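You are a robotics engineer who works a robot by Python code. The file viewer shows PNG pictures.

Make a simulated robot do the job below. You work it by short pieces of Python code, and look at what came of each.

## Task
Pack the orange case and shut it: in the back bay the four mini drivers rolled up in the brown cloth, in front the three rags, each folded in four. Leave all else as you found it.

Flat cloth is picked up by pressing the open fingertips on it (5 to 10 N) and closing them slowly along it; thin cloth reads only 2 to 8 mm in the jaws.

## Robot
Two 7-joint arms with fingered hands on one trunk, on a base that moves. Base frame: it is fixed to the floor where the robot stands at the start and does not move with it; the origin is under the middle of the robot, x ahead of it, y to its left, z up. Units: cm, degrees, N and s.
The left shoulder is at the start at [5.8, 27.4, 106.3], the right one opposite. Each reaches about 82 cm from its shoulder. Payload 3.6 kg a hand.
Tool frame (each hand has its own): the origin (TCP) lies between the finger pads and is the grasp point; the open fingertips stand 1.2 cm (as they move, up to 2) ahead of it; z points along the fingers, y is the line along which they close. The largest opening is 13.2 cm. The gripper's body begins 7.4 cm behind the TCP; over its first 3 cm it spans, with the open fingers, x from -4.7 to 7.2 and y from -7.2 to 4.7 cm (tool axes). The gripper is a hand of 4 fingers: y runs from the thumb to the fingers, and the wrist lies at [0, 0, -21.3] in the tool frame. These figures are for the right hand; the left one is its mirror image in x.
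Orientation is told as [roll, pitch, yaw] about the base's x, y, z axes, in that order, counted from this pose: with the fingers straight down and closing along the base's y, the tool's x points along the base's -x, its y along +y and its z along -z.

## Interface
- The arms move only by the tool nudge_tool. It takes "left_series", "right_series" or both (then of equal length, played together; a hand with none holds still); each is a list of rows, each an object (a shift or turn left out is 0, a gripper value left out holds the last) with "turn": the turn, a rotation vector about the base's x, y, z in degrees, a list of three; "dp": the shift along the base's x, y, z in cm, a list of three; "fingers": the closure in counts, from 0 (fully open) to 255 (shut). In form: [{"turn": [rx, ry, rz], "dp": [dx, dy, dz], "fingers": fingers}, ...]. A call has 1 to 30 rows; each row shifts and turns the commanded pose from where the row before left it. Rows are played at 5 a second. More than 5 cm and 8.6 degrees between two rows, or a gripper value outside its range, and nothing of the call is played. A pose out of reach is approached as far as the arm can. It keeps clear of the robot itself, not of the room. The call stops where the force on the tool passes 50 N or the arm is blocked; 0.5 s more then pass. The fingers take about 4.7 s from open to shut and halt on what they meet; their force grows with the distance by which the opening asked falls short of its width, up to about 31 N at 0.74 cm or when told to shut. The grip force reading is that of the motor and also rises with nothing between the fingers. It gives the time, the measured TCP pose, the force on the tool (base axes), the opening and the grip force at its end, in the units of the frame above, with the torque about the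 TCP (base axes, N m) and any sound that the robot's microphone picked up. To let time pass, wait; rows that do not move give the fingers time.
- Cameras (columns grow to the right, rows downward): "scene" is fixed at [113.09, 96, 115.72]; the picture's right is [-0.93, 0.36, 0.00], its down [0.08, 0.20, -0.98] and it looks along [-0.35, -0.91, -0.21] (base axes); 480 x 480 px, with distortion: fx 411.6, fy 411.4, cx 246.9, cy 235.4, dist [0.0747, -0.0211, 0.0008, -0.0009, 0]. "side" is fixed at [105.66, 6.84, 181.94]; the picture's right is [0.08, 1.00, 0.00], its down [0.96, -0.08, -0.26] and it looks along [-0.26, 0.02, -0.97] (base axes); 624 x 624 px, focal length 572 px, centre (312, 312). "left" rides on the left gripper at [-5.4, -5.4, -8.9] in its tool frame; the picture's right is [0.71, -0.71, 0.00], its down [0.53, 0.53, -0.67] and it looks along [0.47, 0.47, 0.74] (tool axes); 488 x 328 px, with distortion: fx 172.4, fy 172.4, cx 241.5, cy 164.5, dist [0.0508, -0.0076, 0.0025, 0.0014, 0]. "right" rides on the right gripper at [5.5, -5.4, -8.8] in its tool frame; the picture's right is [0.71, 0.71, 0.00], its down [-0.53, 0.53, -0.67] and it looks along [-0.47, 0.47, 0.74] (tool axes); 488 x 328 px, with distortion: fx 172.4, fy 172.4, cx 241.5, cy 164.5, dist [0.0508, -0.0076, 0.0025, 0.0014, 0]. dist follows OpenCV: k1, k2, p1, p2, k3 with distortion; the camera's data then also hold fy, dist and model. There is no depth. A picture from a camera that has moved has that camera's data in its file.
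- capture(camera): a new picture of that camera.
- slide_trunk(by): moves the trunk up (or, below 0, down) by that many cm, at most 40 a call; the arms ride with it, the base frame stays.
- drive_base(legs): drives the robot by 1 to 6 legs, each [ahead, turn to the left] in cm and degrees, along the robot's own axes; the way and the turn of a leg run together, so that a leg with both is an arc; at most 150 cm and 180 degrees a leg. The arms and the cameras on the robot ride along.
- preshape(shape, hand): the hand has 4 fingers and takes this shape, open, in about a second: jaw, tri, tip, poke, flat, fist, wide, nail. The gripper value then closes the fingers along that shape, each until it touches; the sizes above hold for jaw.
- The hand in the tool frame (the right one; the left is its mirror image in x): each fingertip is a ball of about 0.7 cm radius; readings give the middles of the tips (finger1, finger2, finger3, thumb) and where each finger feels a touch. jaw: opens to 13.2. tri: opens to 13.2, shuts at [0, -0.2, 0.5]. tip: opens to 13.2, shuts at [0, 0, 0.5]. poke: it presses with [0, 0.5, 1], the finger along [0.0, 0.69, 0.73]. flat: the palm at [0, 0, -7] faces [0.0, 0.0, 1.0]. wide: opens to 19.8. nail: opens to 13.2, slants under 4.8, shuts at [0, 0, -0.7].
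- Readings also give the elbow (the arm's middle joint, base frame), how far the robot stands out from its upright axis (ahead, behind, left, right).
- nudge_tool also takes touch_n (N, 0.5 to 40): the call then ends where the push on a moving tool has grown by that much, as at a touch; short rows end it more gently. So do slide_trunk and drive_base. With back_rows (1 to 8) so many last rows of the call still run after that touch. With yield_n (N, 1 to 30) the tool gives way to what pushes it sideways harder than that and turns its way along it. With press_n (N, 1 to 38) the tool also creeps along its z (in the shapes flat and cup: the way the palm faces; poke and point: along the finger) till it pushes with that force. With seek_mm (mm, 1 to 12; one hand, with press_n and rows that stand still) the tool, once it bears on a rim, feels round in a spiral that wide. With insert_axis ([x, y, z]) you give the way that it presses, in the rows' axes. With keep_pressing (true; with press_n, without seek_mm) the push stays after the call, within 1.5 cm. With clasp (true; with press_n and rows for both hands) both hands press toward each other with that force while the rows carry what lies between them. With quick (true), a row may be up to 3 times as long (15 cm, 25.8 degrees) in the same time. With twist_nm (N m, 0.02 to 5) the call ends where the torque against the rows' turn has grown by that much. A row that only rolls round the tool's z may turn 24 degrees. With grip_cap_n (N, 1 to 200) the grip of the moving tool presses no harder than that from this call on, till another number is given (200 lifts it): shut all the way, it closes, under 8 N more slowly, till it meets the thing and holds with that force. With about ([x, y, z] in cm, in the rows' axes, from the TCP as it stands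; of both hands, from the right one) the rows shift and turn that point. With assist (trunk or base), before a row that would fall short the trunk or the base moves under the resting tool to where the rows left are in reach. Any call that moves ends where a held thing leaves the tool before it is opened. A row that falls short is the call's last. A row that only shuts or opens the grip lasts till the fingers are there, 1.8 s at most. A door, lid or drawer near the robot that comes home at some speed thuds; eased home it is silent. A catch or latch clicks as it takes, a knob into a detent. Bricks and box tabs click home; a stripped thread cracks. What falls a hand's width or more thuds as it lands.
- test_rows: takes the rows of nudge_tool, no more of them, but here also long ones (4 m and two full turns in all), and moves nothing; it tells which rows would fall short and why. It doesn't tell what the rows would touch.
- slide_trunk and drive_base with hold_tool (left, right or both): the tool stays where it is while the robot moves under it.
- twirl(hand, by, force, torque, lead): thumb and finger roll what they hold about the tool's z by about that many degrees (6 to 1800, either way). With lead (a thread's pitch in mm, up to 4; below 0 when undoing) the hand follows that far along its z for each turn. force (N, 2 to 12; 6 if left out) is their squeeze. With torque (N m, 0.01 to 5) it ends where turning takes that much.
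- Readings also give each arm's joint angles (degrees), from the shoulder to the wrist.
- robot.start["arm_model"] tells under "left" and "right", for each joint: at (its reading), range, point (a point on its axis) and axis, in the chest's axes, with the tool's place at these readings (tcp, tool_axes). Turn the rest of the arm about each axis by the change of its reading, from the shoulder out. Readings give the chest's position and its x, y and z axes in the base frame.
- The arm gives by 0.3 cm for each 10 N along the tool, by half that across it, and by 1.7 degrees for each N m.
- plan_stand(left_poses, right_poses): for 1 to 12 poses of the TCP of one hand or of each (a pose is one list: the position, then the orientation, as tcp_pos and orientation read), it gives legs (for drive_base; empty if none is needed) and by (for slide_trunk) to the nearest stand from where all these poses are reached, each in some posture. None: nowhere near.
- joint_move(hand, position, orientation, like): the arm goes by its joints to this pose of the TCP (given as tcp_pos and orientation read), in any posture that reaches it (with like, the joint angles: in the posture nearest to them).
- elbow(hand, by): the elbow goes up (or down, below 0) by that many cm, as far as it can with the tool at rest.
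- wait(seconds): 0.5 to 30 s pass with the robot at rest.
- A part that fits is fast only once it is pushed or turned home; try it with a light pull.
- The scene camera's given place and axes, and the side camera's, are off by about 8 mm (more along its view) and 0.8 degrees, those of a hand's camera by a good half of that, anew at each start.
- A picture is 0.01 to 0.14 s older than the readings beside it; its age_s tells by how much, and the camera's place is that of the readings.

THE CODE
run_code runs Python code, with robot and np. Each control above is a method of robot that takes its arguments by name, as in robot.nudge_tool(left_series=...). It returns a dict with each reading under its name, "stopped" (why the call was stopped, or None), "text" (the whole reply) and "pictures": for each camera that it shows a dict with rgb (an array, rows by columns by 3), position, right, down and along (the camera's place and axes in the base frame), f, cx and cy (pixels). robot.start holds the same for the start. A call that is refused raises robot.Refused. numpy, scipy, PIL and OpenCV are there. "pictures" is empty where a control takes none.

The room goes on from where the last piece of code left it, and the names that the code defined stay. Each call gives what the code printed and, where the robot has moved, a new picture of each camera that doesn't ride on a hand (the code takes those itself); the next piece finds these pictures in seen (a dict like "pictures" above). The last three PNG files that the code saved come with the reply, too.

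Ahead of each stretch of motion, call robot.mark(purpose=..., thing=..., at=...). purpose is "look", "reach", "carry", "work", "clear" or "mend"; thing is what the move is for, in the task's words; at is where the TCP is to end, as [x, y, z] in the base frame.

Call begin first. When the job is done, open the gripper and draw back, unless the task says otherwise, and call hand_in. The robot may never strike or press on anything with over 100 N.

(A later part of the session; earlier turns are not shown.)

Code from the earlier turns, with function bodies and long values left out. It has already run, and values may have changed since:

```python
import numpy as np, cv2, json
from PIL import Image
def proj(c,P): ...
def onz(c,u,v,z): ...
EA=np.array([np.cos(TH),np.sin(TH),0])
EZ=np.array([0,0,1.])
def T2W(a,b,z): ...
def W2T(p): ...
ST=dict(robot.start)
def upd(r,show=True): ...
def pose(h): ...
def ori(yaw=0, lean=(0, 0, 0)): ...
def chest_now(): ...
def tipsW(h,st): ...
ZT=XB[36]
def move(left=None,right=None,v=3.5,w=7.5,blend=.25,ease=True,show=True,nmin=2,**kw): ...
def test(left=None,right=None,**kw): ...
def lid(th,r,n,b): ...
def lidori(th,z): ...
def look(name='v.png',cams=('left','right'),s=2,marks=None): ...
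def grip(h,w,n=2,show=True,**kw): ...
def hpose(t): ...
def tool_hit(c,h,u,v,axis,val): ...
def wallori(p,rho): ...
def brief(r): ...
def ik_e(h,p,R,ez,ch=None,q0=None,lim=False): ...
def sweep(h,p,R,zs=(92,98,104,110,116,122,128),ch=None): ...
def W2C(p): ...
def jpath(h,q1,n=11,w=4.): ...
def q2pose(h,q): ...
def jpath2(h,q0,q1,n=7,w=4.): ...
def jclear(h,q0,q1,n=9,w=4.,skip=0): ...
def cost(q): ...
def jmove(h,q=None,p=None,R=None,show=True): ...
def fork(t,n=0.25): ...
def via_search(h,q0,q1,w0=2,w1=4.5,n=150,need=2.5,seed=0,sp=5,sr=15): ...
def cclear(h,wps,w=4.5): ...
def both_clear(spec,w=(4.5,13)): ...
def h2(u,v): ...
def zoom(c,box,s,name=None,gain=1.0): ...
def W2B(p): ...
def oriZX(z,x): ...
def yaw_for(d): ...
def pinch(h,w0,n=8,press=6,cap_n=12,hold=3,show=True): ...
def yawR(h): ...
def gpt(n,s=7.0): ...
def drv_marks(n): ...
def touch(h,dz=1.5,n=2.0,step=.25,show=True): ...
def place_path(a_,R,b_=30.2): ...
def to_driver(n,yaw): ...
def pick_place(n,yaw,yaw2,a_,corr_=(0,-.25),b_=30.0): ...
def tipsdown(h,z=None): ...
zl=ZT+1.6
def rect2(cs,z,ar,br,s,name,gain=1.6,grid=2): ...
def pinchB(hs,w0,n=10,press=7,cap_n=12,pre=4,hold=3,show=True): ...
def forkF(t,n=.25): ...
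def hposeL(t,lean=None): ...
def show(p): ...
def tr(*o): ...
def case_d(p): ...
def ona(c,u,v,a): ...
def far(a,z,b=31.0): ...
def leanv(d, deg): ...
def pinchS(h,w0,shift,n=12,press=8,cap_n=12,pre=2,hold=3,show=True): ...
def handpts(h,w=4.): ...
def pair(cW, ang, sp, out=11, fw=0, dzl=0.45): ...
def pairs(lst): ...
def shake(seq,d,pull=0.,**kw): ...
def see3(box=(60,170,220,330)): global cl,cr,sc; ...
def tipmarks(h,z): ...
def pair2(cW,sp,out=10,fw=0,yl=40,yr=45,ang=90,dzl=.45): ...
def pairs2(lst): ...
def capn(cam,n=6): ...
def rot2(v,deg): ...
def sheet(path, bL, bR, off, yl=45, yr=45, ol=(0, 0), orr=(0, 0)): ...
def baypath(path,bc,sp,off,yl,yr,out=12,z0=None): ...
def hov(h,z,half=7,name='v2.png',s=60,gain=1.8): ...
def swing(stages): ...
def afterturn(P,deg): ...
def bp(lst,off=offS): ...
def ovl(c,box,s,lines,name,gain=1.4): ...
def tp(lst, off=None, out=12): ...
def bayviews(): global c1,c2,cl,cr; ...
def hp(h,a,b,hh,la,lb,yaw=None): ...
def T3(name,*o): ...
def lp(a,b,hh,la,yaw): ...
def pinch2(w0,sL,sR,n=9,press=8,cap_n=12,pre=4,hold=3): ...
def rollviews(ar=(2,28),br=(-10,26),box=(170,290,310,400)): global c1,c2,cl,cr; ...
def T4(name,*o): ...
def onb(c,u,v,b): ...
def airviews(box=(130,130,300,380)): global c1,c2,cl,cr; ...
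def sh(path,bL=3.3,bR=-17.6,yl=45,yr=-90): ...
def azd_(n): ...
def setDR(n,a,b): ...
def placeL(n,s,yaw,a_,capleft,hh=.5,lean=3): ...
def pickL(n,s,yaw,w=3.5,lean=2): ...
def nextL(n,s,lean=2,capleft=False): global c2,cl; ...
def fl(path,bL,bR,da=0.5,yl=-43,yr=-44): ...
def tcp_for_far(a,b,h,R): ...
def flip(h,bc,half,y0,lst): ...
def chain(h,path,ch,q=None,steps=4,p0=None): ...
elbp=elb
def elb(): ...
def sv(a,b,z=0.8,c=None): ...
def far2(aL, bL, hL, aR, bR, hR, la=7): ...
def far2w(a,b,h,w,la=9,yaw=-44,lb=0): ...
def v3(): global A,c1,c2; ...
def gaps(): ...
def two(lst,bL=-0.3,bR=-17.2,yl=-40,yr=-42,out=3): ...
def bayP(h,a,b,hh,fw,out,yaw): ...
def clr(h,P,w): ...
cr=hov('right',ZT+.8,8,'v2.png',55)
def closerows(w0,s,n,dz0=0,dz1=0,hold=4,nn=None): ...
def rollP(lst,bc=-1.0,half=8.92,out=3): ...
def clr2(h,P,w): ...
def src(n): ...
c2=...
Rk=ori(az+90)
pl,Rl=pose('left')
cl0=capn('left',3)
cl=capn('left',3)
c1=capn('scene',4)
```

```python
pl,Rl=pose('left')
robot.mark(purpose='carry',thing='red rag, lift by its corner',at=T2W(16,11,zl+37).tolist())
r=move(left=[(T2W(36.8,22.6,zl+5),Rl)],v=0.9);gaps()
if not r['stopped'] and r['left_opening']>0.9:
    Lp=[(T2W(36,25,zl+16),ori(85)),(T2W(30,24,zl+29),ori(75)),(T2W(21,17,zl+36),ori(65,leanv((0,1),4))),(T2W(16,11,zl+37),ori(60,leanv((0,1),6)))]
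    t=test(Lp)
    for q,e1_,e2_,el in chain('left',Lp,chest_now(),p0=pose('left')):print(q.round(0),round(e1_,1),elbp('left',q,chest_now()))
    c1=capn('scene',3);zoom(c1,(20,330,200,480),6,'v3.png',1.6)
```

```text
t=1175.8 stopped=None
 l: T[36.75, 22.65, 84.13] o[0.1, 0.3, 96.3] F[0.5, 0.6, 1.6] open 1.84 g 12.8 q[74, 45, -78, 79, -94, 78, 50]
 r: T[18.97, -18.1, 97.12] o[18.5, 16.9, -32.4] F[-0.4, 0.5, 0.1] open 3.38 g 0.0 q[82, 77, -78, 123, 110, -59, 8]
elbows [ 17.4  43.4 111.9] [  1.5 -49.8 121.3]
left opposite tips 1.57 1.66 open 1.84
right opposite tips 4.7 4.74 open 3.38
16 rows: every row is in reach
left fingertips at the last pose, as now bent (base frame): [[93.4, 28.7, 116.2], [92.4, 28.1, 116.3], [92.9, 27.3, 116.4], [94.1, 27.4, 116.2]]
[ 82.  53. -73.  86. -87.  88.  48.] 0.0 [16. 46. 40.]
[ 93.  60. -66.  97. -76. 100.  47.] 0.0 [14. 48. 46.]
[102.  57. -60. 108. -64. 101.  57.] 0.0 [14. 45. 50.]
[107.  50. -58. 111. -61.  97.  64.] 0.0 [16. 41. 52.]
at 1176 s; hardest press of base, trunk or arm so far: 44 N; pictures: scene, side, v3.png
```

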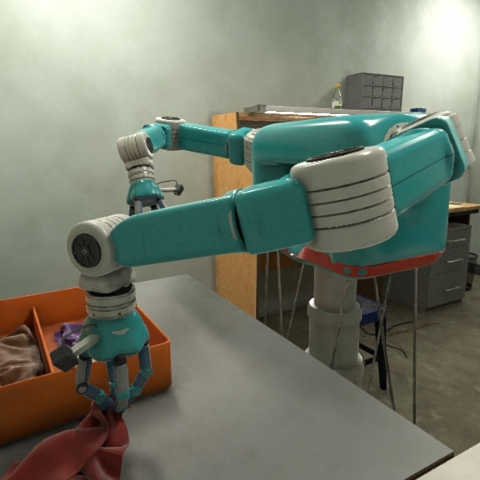

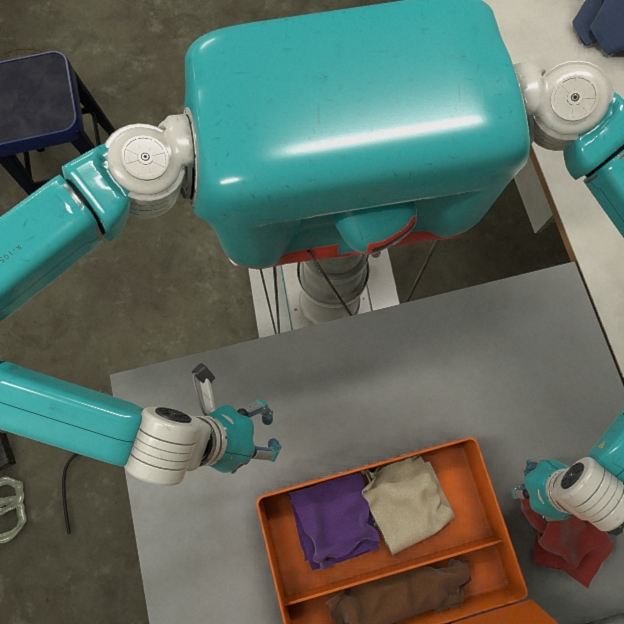

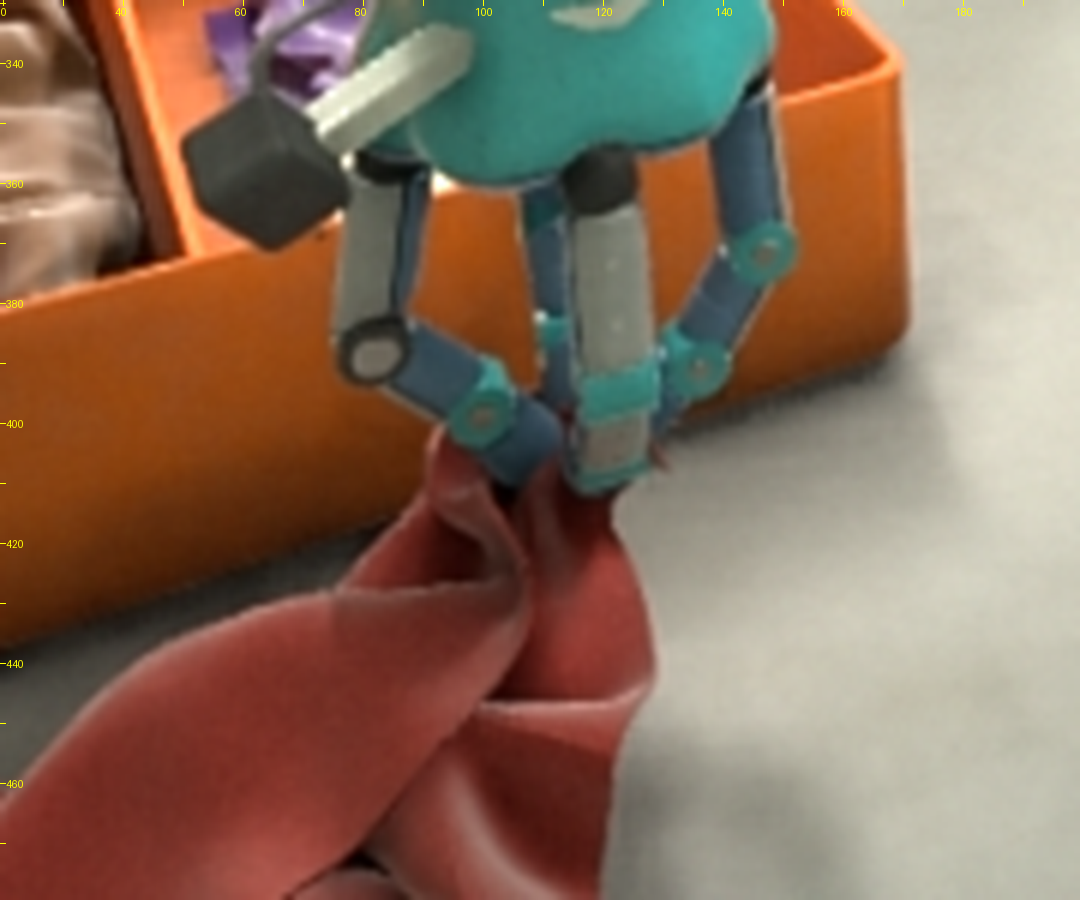

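```python
r=move(left=Lp,v=2.4);gaps()
if not r['stopped']:
    r=upd(robot.drive_base(legs=[[0,-12.3]]));print(ST['robot x, y, heading'])
    r=upd(robot.wait(seconds=1.0),False)
    def air(box=(150,130,300,360),sb=(270,290,470,470)):
        global c1,c2,cl,cr
        c1=capn('scene',8);c2=capn('side',6);cr=capn('right',5);cl=capn('left',5)
        zoom(c1,box,5,'v1.png',1.8);zoom(c2,sb,5,'v3.png',1.7)
        A=zoom(cl,(40,0,448,328),2.2,None,1.7);B=zoom(cr,(40,0,448,328),2.2,None,1.6);M=Image.new('RGB',(A.width,A.height*2));M.paste(A,(0,0));M.paste(B,(0,A.height));M.save('v2.png')
    air()
```

```text
t=1180.6 stopped=None
 l: T[15.97, 10.87, 116.55] o[-2.9, 5.2, 69.2] F[0.4, 0.5, 1.7] open 1.84 g 13.3 q[107, 50, -58, 111, -61, 98, 65]
 r: T[18.96, -18.1, 97.13] o[18.5, 16.9, -32.4] F[-0.1, 0.4, 0.1] open 3.38 g 0.1 q[82, 77, -78, 123, 110, -59, 8]
elbows [ 15.7  40.8 129.7] [  1.5 -49.8 121.3]
left opposite tips 1.57 1.66 open 1.84
right opposite tips 4.7 4.74 open 3.38
t=1182.8 stopped=None
 l: T[16.62, 4.69, 116.54] o[-2.9, 5.3, 56.6] F[0.7, 0.4, 1.7] open 1.82 g 13.0 q[107, 50, -58, 111, -61, 98, 64]
 r: T[13.42, -24.28, 97.15] o[18.5, 16.9, -44.5] F[-0.1, 0.5, 0.1] open 3.38 g 0.0 q[82, 77, -78, 123, 110, -59, 8]
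elbows [ 22.6  34.1 129.6] [-10.3 -51.6 121.3]
[60.32, 17.24, -6.6]
at 1189 s; hardest press of base, trunk or arm so far: 44 N; pictures: scene, side, v1.png, v3.png, v2.png
```

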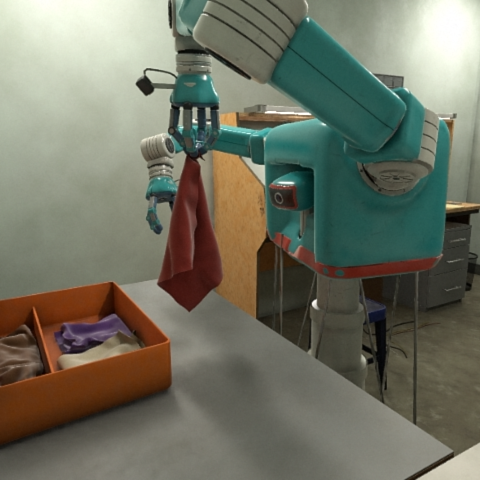

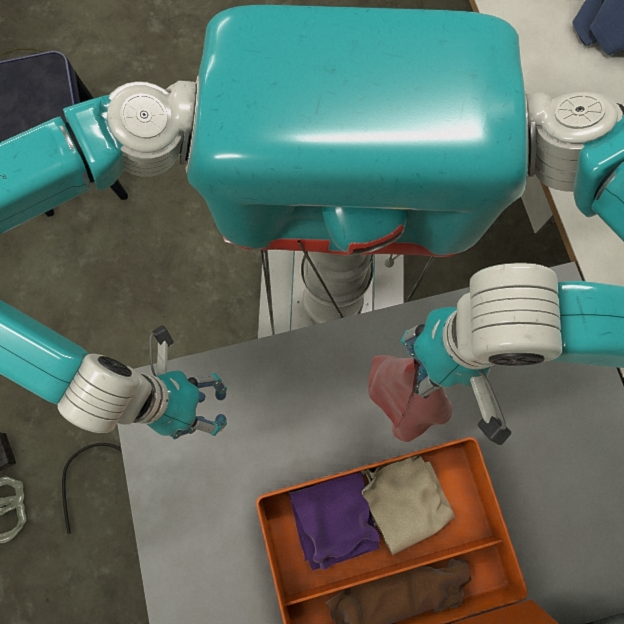

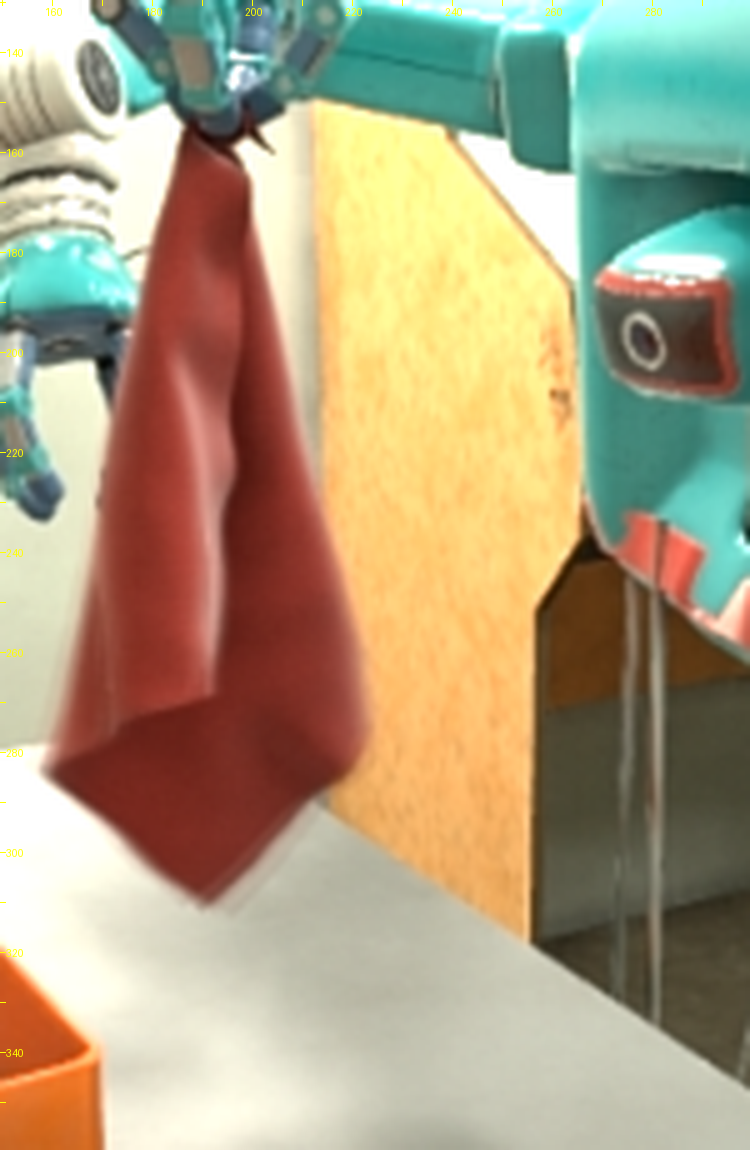

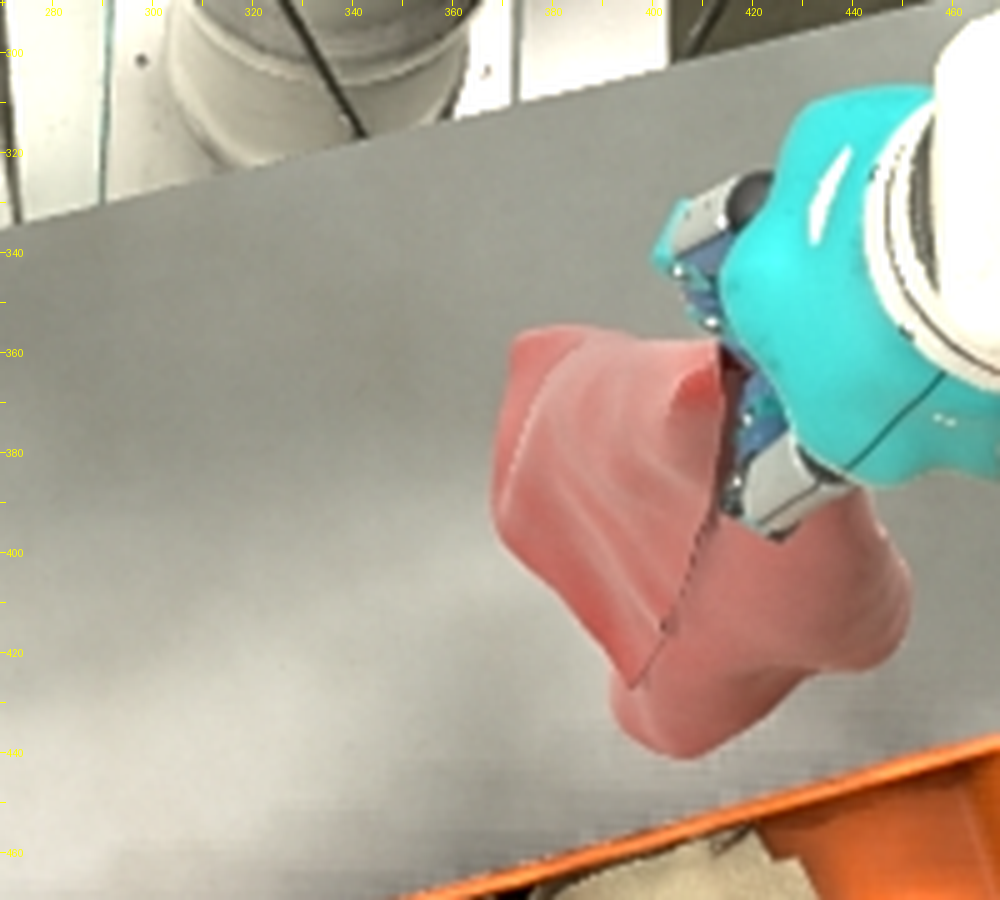

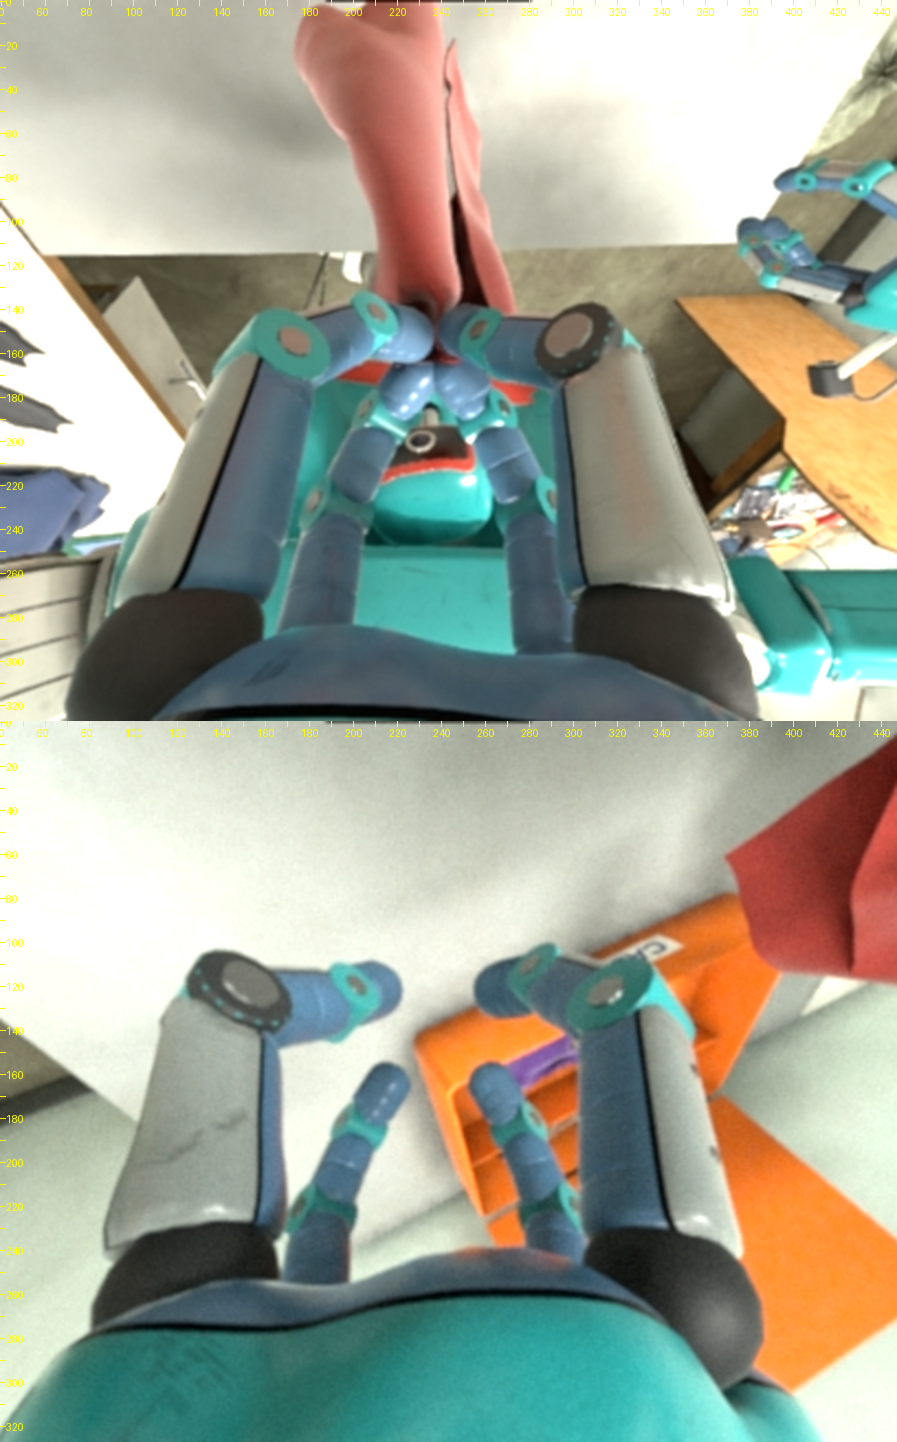

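```python
c1=capn('scene',4);c2=capn('side',4);cl=capn('left',3);cr=capn('right',3)
zoom(c2,(360,345,460,450),9,'v1.png',1.7);zoom(cl,(160,0,300,150),6,'v2.png',1.6);zoom(cr,(350,0,488,150),6,'v3.png',1.8)
```

```text
at 1189 s; hardest press of base, trunk or arm so far: 44 N; pictures: v1.png, v2.png, v3.png
```

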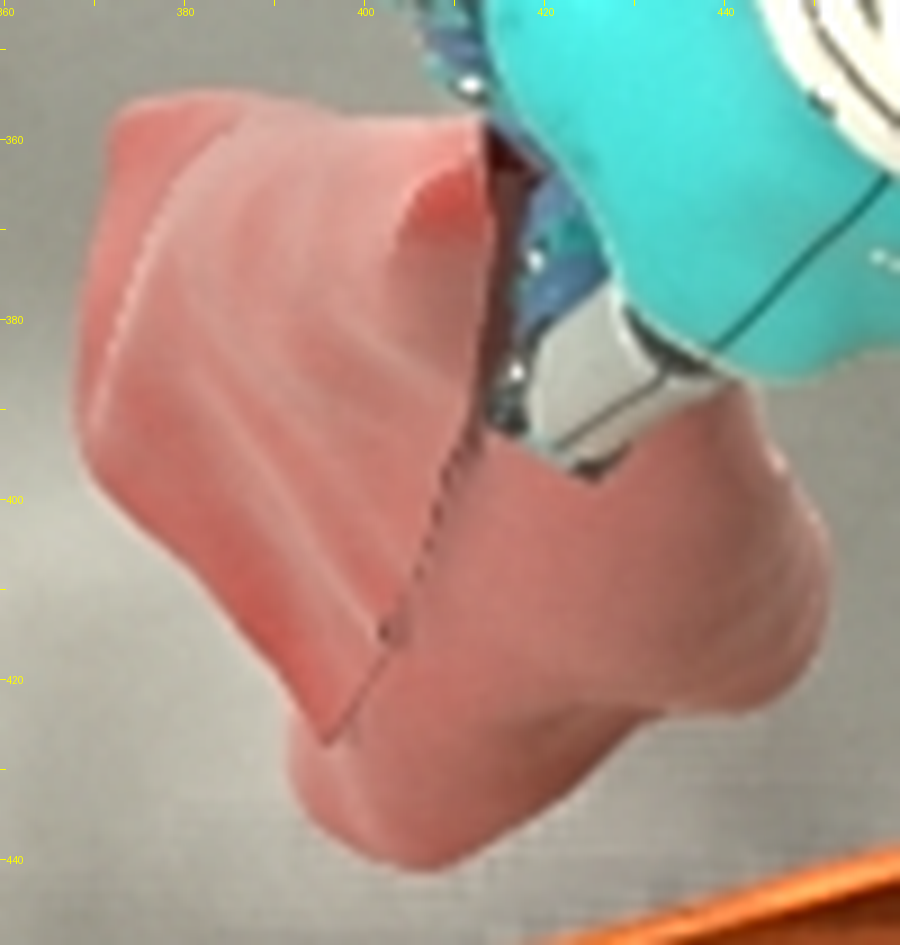

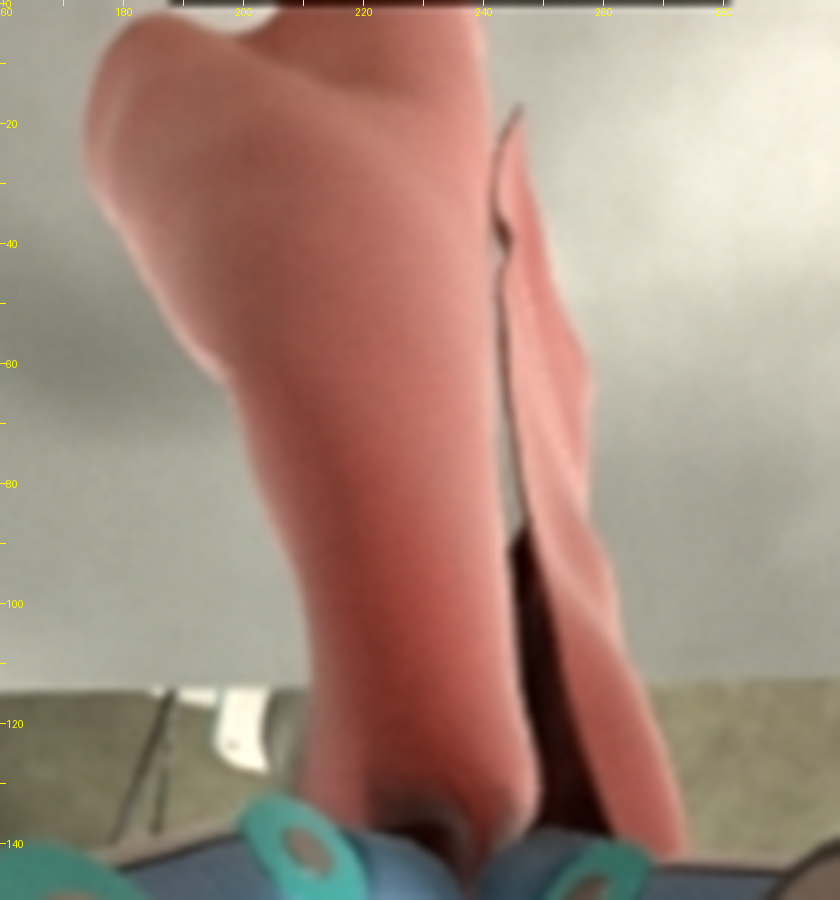

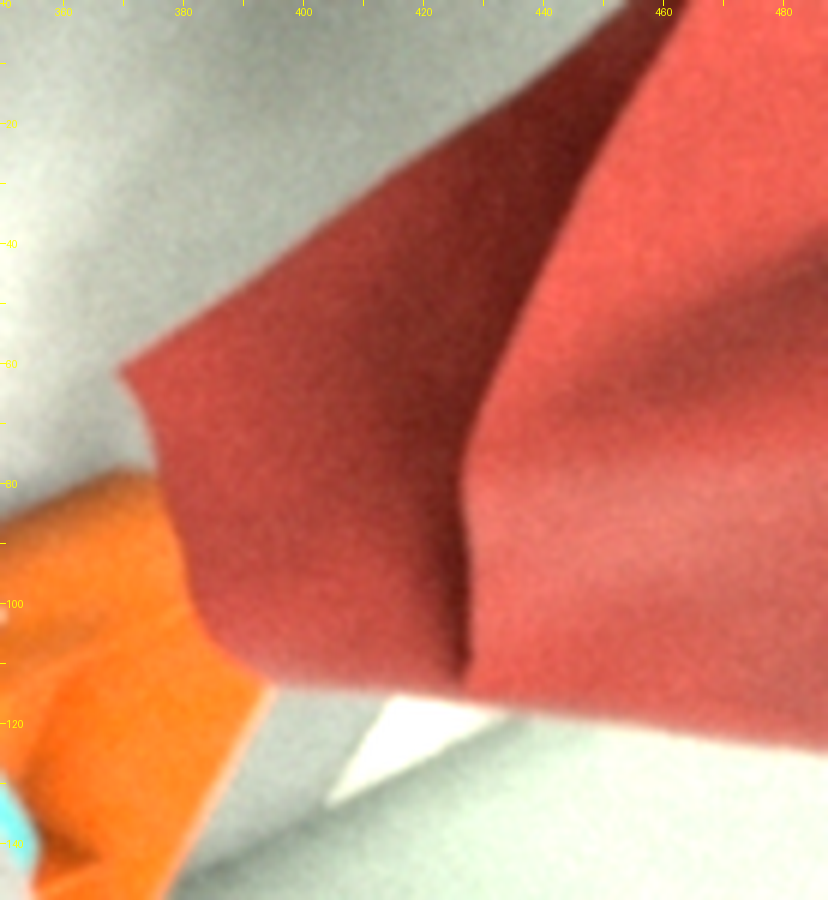

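```python
A_=T4('side corner',(c2,396,427),(cl,246.5,16.5))
A2=T4('side corner r',(c2,396,427),(cr,427,113))
T4('lower edge pt',(c2,380,406),(cr,427,80))
T4('bottom',(c1,191,311),(cr,369,61))
T4('edge kink',(c2,403,415),(cl,243.5,38))
print(W2T(pose('left')[0])-[0,0,ZT])
for uv in [(405,441),(392,428),(420,434),(369,393),(388,419)]:
    print(uv,[(W2T(onz(c2,*uv,ZT+h))[:2]).round(1) for h in (12,14.5,17)])
```

```text
side corner [22.6  2.  17.2] [0.11, 0.11]
side corner r [22.4  2.  17.6] [0.06, 0.06]
lower edge pt [18.5  0.9 16. ] [0.33, 0.33]
bottom [18.2  2.9  7.2] [0.21, 0.21]
edge kink [21.1  2.8 21.6] [0.08, 0.08]
[16.64271643  4.63617189 38.66813844]
(405, 441) [array([24.7,  3.6]), array([24.7,  3.2]), array([24.7,  2.8])]
(392, 428) [array([22.3,  2.2]), array([22.4,  1.8]), array([22.4,  1.4])]
(420, 434) [array([24.2,  6.2]), array([24.2,  5.7]), array([24.3,  5.2])]
(369, 393) [array([16.1,  0.1]), array([16.4, -0.2]), array([16.6, -0.5])]
(388, 419) [array([20.8,  2. ]), array([20.9,  1.6]), array([21. ,  1.2])]
at 1189 s; hardest press of base, trunk or arm so far: 44 N; pictures: none, as the robot has not moved
```

```python
pl,Rl=pose('left')
RR=ori(42,leanv((-0.05,-1),68))
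Lp=[(T2W(16.6,4.0,ZT+39.5),ori(-7,leanv((0,1),8))),(T2W(16.6,3.4,ZT+40),ori(-60,leanv((0,1),10)))]
Rp=[(T2W(13,-17,ZT+19.5),ori(-5,leanv((-0.1,-1),48))),(T2W(12.0,-10,ZT+20.5),RR,4.4)]
t=test(Lp,Rp)
for q,e1_,e2_,el in chain('right',Rp+[(T2W(12.2,0.5,ZT+19.5),RR)],chest_now(),p0=pose('right')):print(q.round(0),round(e1_,1),elbp('right',q,chest_now()))
for q,e1_,e2_,el in chain('left',Lp,chest_now(),p0=pose('left')):print(q.round(0),round(e1_,1),elbp('left',q,chest_now()))
```

```text
17 rows: every row is in reach
left fingertips at the last pose, as now bent (base frame): [[95.5, 19.8, 117.8], [95.4, 21.0, 117.7], [94.4, 21.0, 117.6], [94.0, 19.8, 117.6]]
right fingertips at the last pose, as now bent (base frame): [[90.8, 6.2, 96.6], [90.7, 7.5, 99.6], [94.0, 7.8, 99.7], [94.1, 6.6, 96.6]]
[ 64.  71. -65. 122. 121. -49. -53.] 0.0 [-10. -52.  37.]
[  47.   59.  -51.  121.  124.  -45. -104.] 0.0 [-10. -50.  27.]
[ 57.  45. -65. 122. 104. -32. -83.] 0.0 [ -2. -45.  27.]
[102.  46. -49. 110. -65. 103.  13.] 0.0 [24. 33. 49.]
[ 97.  41. -42. 110. -69. 108. -37.] 0.0 [24. 31. 47.]
at 1189 s; hardest press of base, trunk or arm so far: 44 N; pictures: scene, side
```

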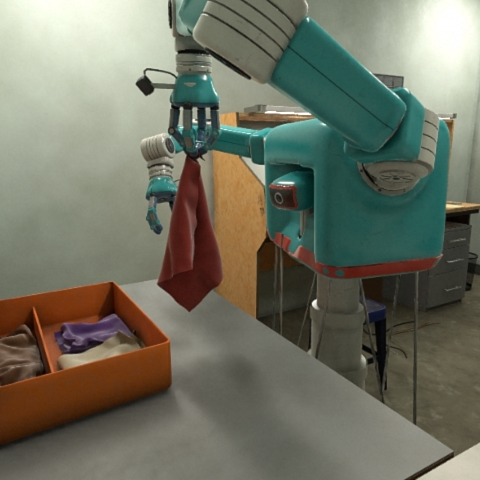

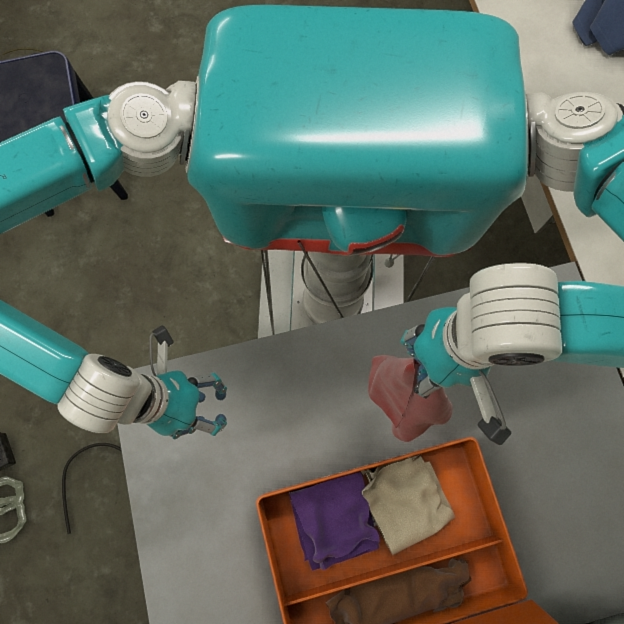

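```python
Lp=[(T2W(16.6,4.0,ZT+39.2),ori(-7,leanv((0.3,1),10))),(T2W(16.6,3.4,ZT+39.5),ori(-60,leanv((0.6,1),16)))]
t=test(Lp,Rp)
if 'every row is in reach' in t['text']:
    robot.mark(purpose='reach',thing='red rag, second corner',at=T2W(12.2,0.5,ZT+19.5).tolist())
    r=move(Lp,Rp,v=2.2,w=6);gaps()
    r=upd(robot.wait(seconds=1.5),False)
    c1=capn('scene',4);c2=capn('side',4);cl=capn('left',3);cr=capn('right',3)
    zoom(c2,(300,320,460,460),6.5,'v1.png',1.7);zoom(cl,(140,0,330,170),5.5,'v2.png',1.6);zoom(cr,(150,20,340,328),4,'v3.png',1.8)
```

```text
17 rows: every row is in reach
left fingertips at the last pose, as now bent (base frame): [[95.4, 19.8, 117.2], [95.3, 21.0, 117.0], [94.4, 21.0, 117.1], [94.0, 19.8, 117.3]]
right fingertips at the last pose, as now bent (base frame): [[90.8, 6.2, 96.6], [90.7, 7.5, 99.6], [94.0, 7.9, 99.7], [94.1, 6.6, 96.6]]
t=1194.3 stopped=None
 l: T[16.61, 3.46, 117.35] o[-14.4, -7.4, -49.7] F[0.5, 0.3, 1.7] open 1.56 g 13.4 q[96, 46, -45, 108, -62, 100, -42]
 r: T[12.02, -9.81, 98.42] o[60.5, -40.9, 26.3] F[-0.3, -0.2, 0.4] open 4.35 g 0.0 q[47, 60, -52, 122, 124, -44, -104]
elbows [ 24.3  33.7 124.5] [ -9.5 -50.  105.7]
left opposite tips 1.57 1.68 open 1.56
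right opposite tips 5.6 5.7 open 4.35
at 1196 s; hardest press of base, trunk or arm so far: 44 N; pictures: scene, side, v1.png, v2.png, v3.png
```

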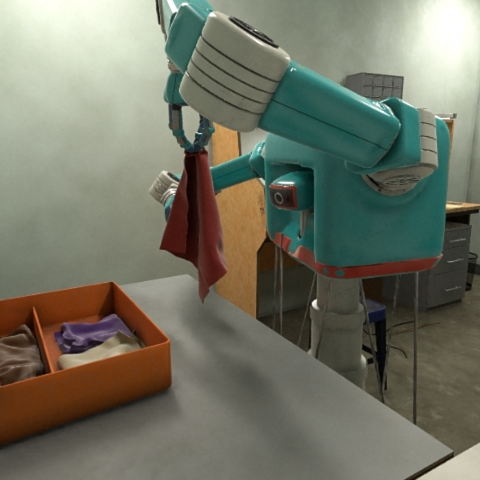

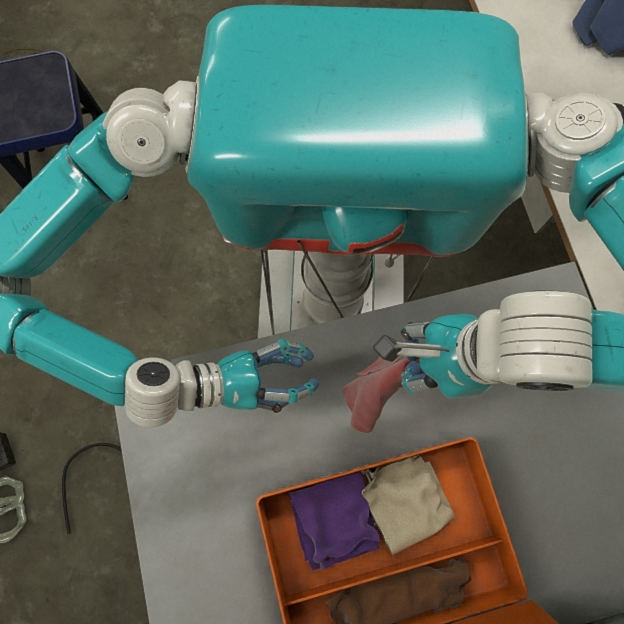

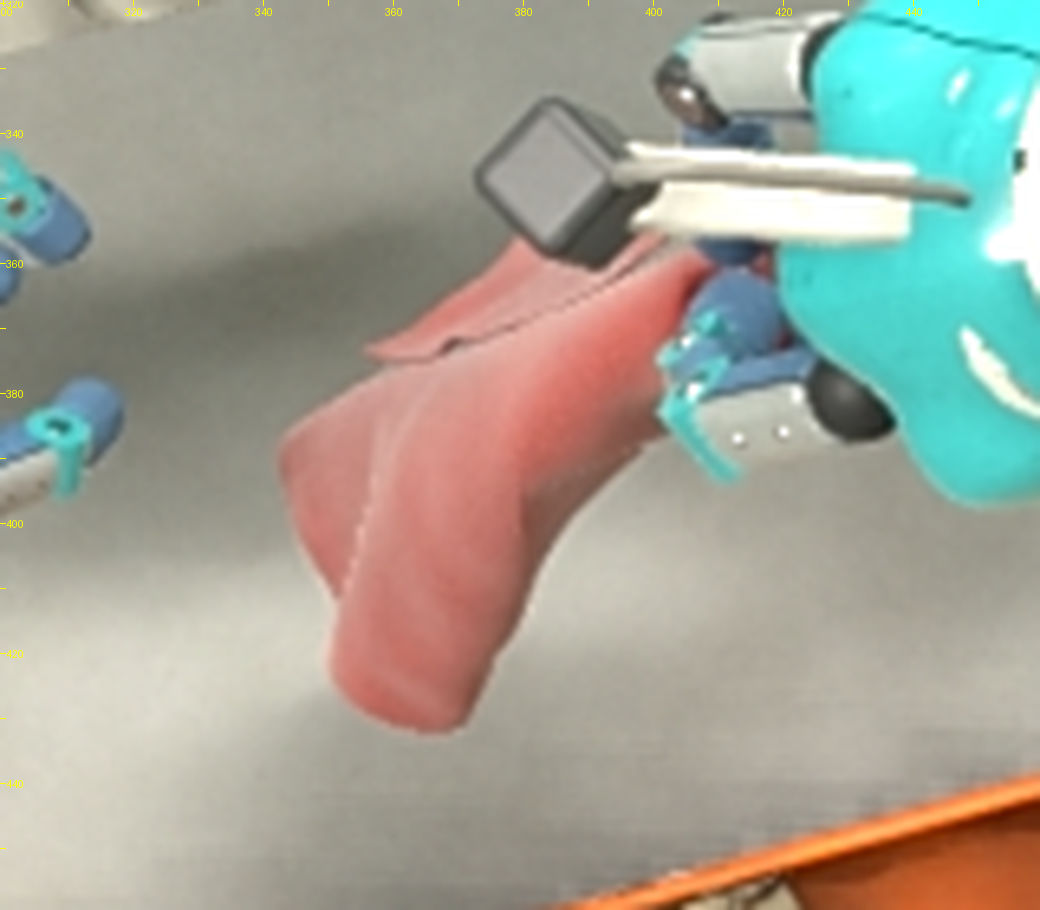

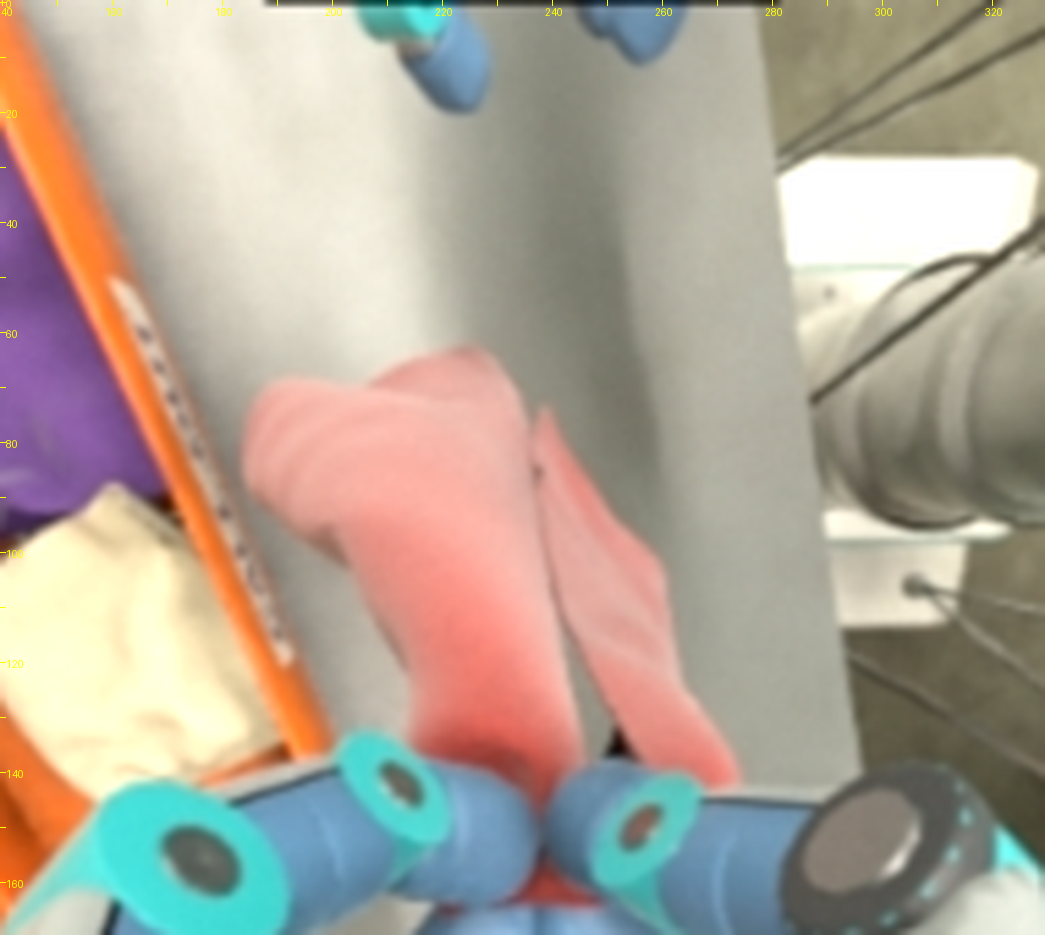

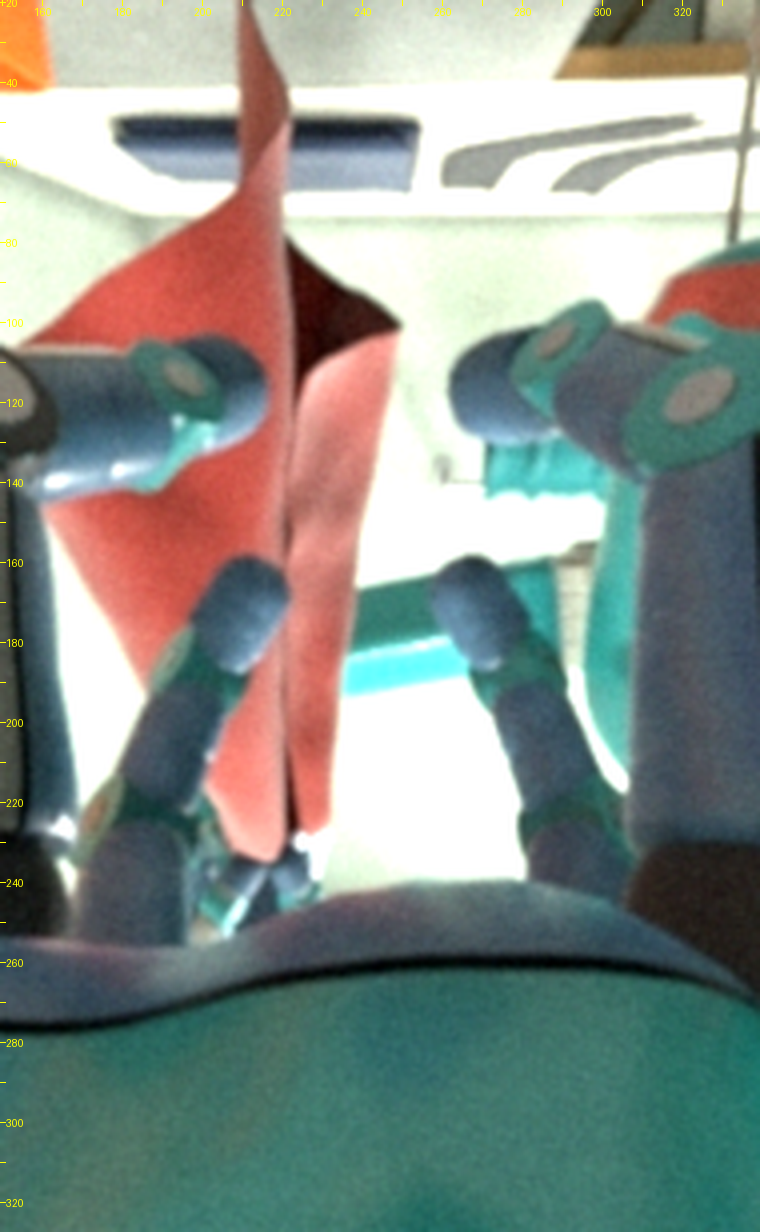

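```python
zoom(c1,(145,140,245,310),7,'v1.png',2.0)
A_=T4('side corner',(c2,355.5,373.5),(cl,238.7,73))
T4('lobe tip',(c2,342.5,391),(cl,225,62.5))
T4('far lobe',(c2,357,430),(cl,187,71))
print(np.ravel(proj(cr,A_)))
```

```text
side corner [13.3 -1.7 17. ] [0.07, 0.07]
lobe tip [15.  -4.  13.1] [0.06, 0.06]
far lobe [21.4 -3.9 17.9] [0.21, 0.21]
[232.07234926  97.03347726]
at 1196 s; hardest press of base, trunk or arm so far: 44 N; pictures: v1.png
```

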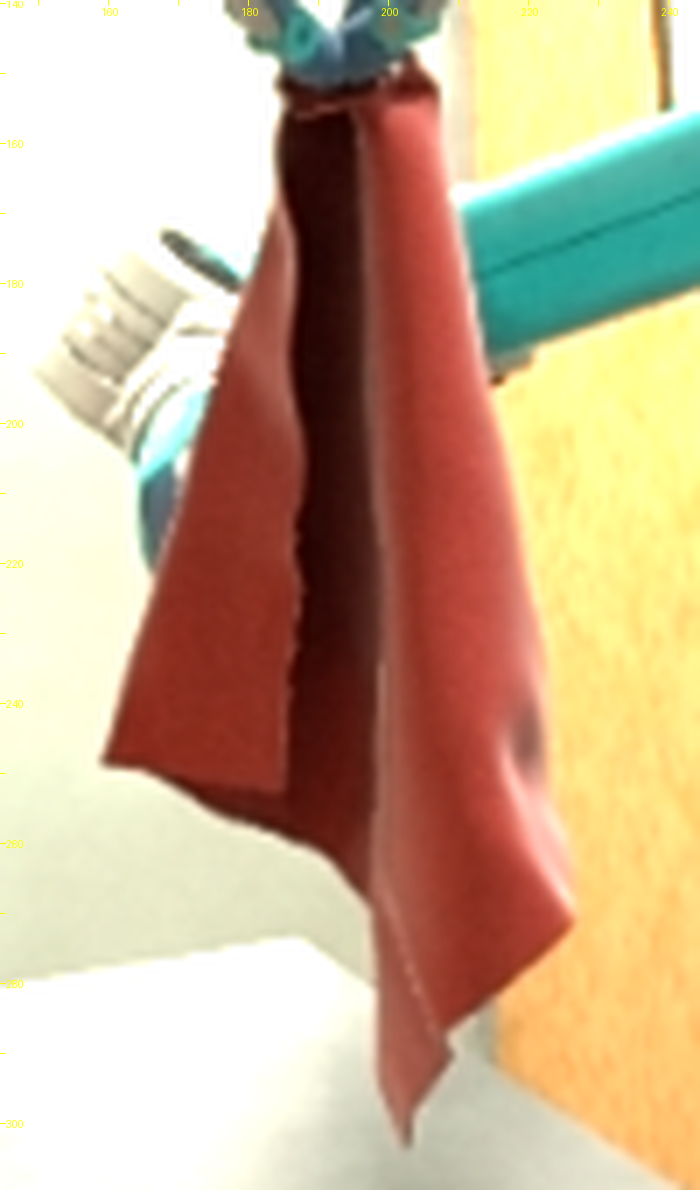

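```python
zoom(cr,(195,50,275,170),9,'v2.png',1.8)
T4('corner s+r',(c2,355.5,373.5),(cr,224.5,112));T4('corner l+r',(cl,238.7,73),(cr,224.5,112))
T4('fold end',(c1,226.3,271),(cr,249,101));T4('fold end l',(cl,260,102),(cr,249,101))
T4('lobe tip',(c2,342.5,391),(cr,210,65));T4('lobe tip',(c2,342.5,391),(cr,220,52))
T4('bottom',(c1,202.5,303.5),(cr,211,18))
print([(W2T(q)-[0,0,ZT]).round(1) for q in tipsW('right',ST)],[np.ravel(proj(cr,q)).round() for q in tipsW('right',ST)])
print([np.ravel(proj(c2,q)).round() for q in tipsW('right',ST)],[np.ravel(proj(cl,q)).round() for q in tipsW('right',ST)])
```

```text
corner s+r [13.8 -1.9 18.5] [0.32, 0.32]
corner l+r [13.8 -1.7 18.5] [0.33, 0.33]
fold end [12.2  8.  16.6] [0.94, 0.94]
fold end l [11.3  3.7 17.4] [0.32, 0.32]
lobe tip [15.  -4.1 14.5] [0.1, 0.1]
lobe tip [14.5 -3.9 13.5] [0.47, 0.47]
bottom [16.1  4.   8.7] [0.1, 0.1]
[array([10. , -9.9, 18.5]), array([10.1, -8.4, 22.2]), array([14. , -8.7, 22.2]), array([ 14. , -10.3,  18.5])] [array([274., 122.]), array([267., 169.]), array([215., 170.]), array([207., 121.])]
[array([298., 364.]), array([308., 357.]), array([313., 384.]), array([302., 390.])] [array([247.,  -4.]), array([253.,   1.]), array([220.,   9.]), array([217.,   3.])]
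at 1196 s; hardest press of base, trunk or arm so far: 44 N; pictures: v2.png
```

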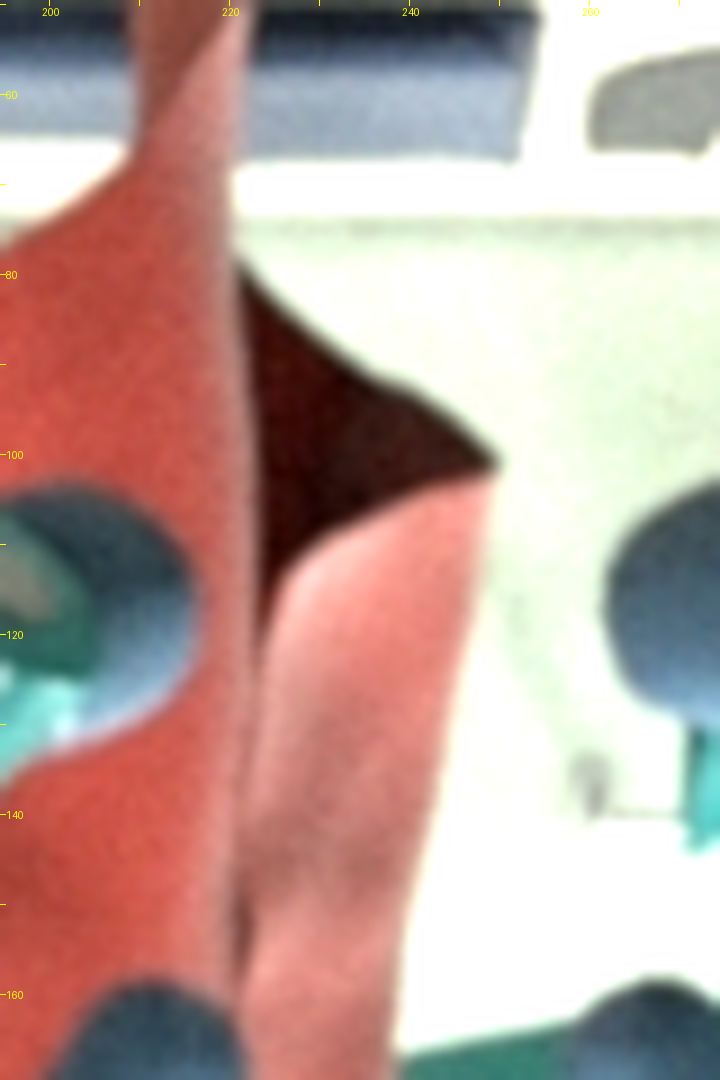

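```python
RR=ori(45,leanv((0.0,-1),68))
Rp=[(T2W(11.3,-6.8,ZT+15.6),RR),(T2W(11.4,-3.8,ZT+14.9),RR),(T2W(12.0,-1.8,ZT+14.9),RR),(T2W(12.7,-0.8,ZT+15.0),RR)]
t=test(right=Rp)
r=move(right=Rp,v=0.7,w=3)
def tabv():
    global c1,c2,cl,cr
    c1=capn('scene',3);c2=capn('side',3);cl=capn('left',3);cr=capn('right',3)
    zoom(c2,(300,320,440,440),7,'v1.png',1.7);zoom(cl,(160,10,310,160),6,'v2.png',1.5);zoom(cr,(160,60,330,270),5,'v3.png',1.7)
tabv()
```

```text
6 rows: every row is in reach
right fingertips at the last pose, as now bent (base frame): [[89.8, 15.2, 90.8], [89.5, 16.6, 94.4], [93.4, 17.2, 94.5], [93.8, 15.7, 90.8]]
t=1200.7 stopped=None
 l: T[16.6, 3.46, 117.36] o[-14.4, -7.4, -49.7] F[0.6, 0.3, 1.9] open 1.56 g 12.5 q[96, 46, -44, 108, -62, 100, -42]
 r: T[12.71, -0.77, 92.8] o[60.1, -41.2, 29.8] F[-0.4, -0.3, 0.3] open 4.35 g 0.0 q[52, 44, -65, 116, 112, -36, -99]
elbows [ 24.3  33.7 124.5] [ -3.5 -44.5 101.7]
at 1202 s; hardest press of base, trunk or arm so far: 44 N; pictures: scene, side, v1.png, v2.png, v3.png
```

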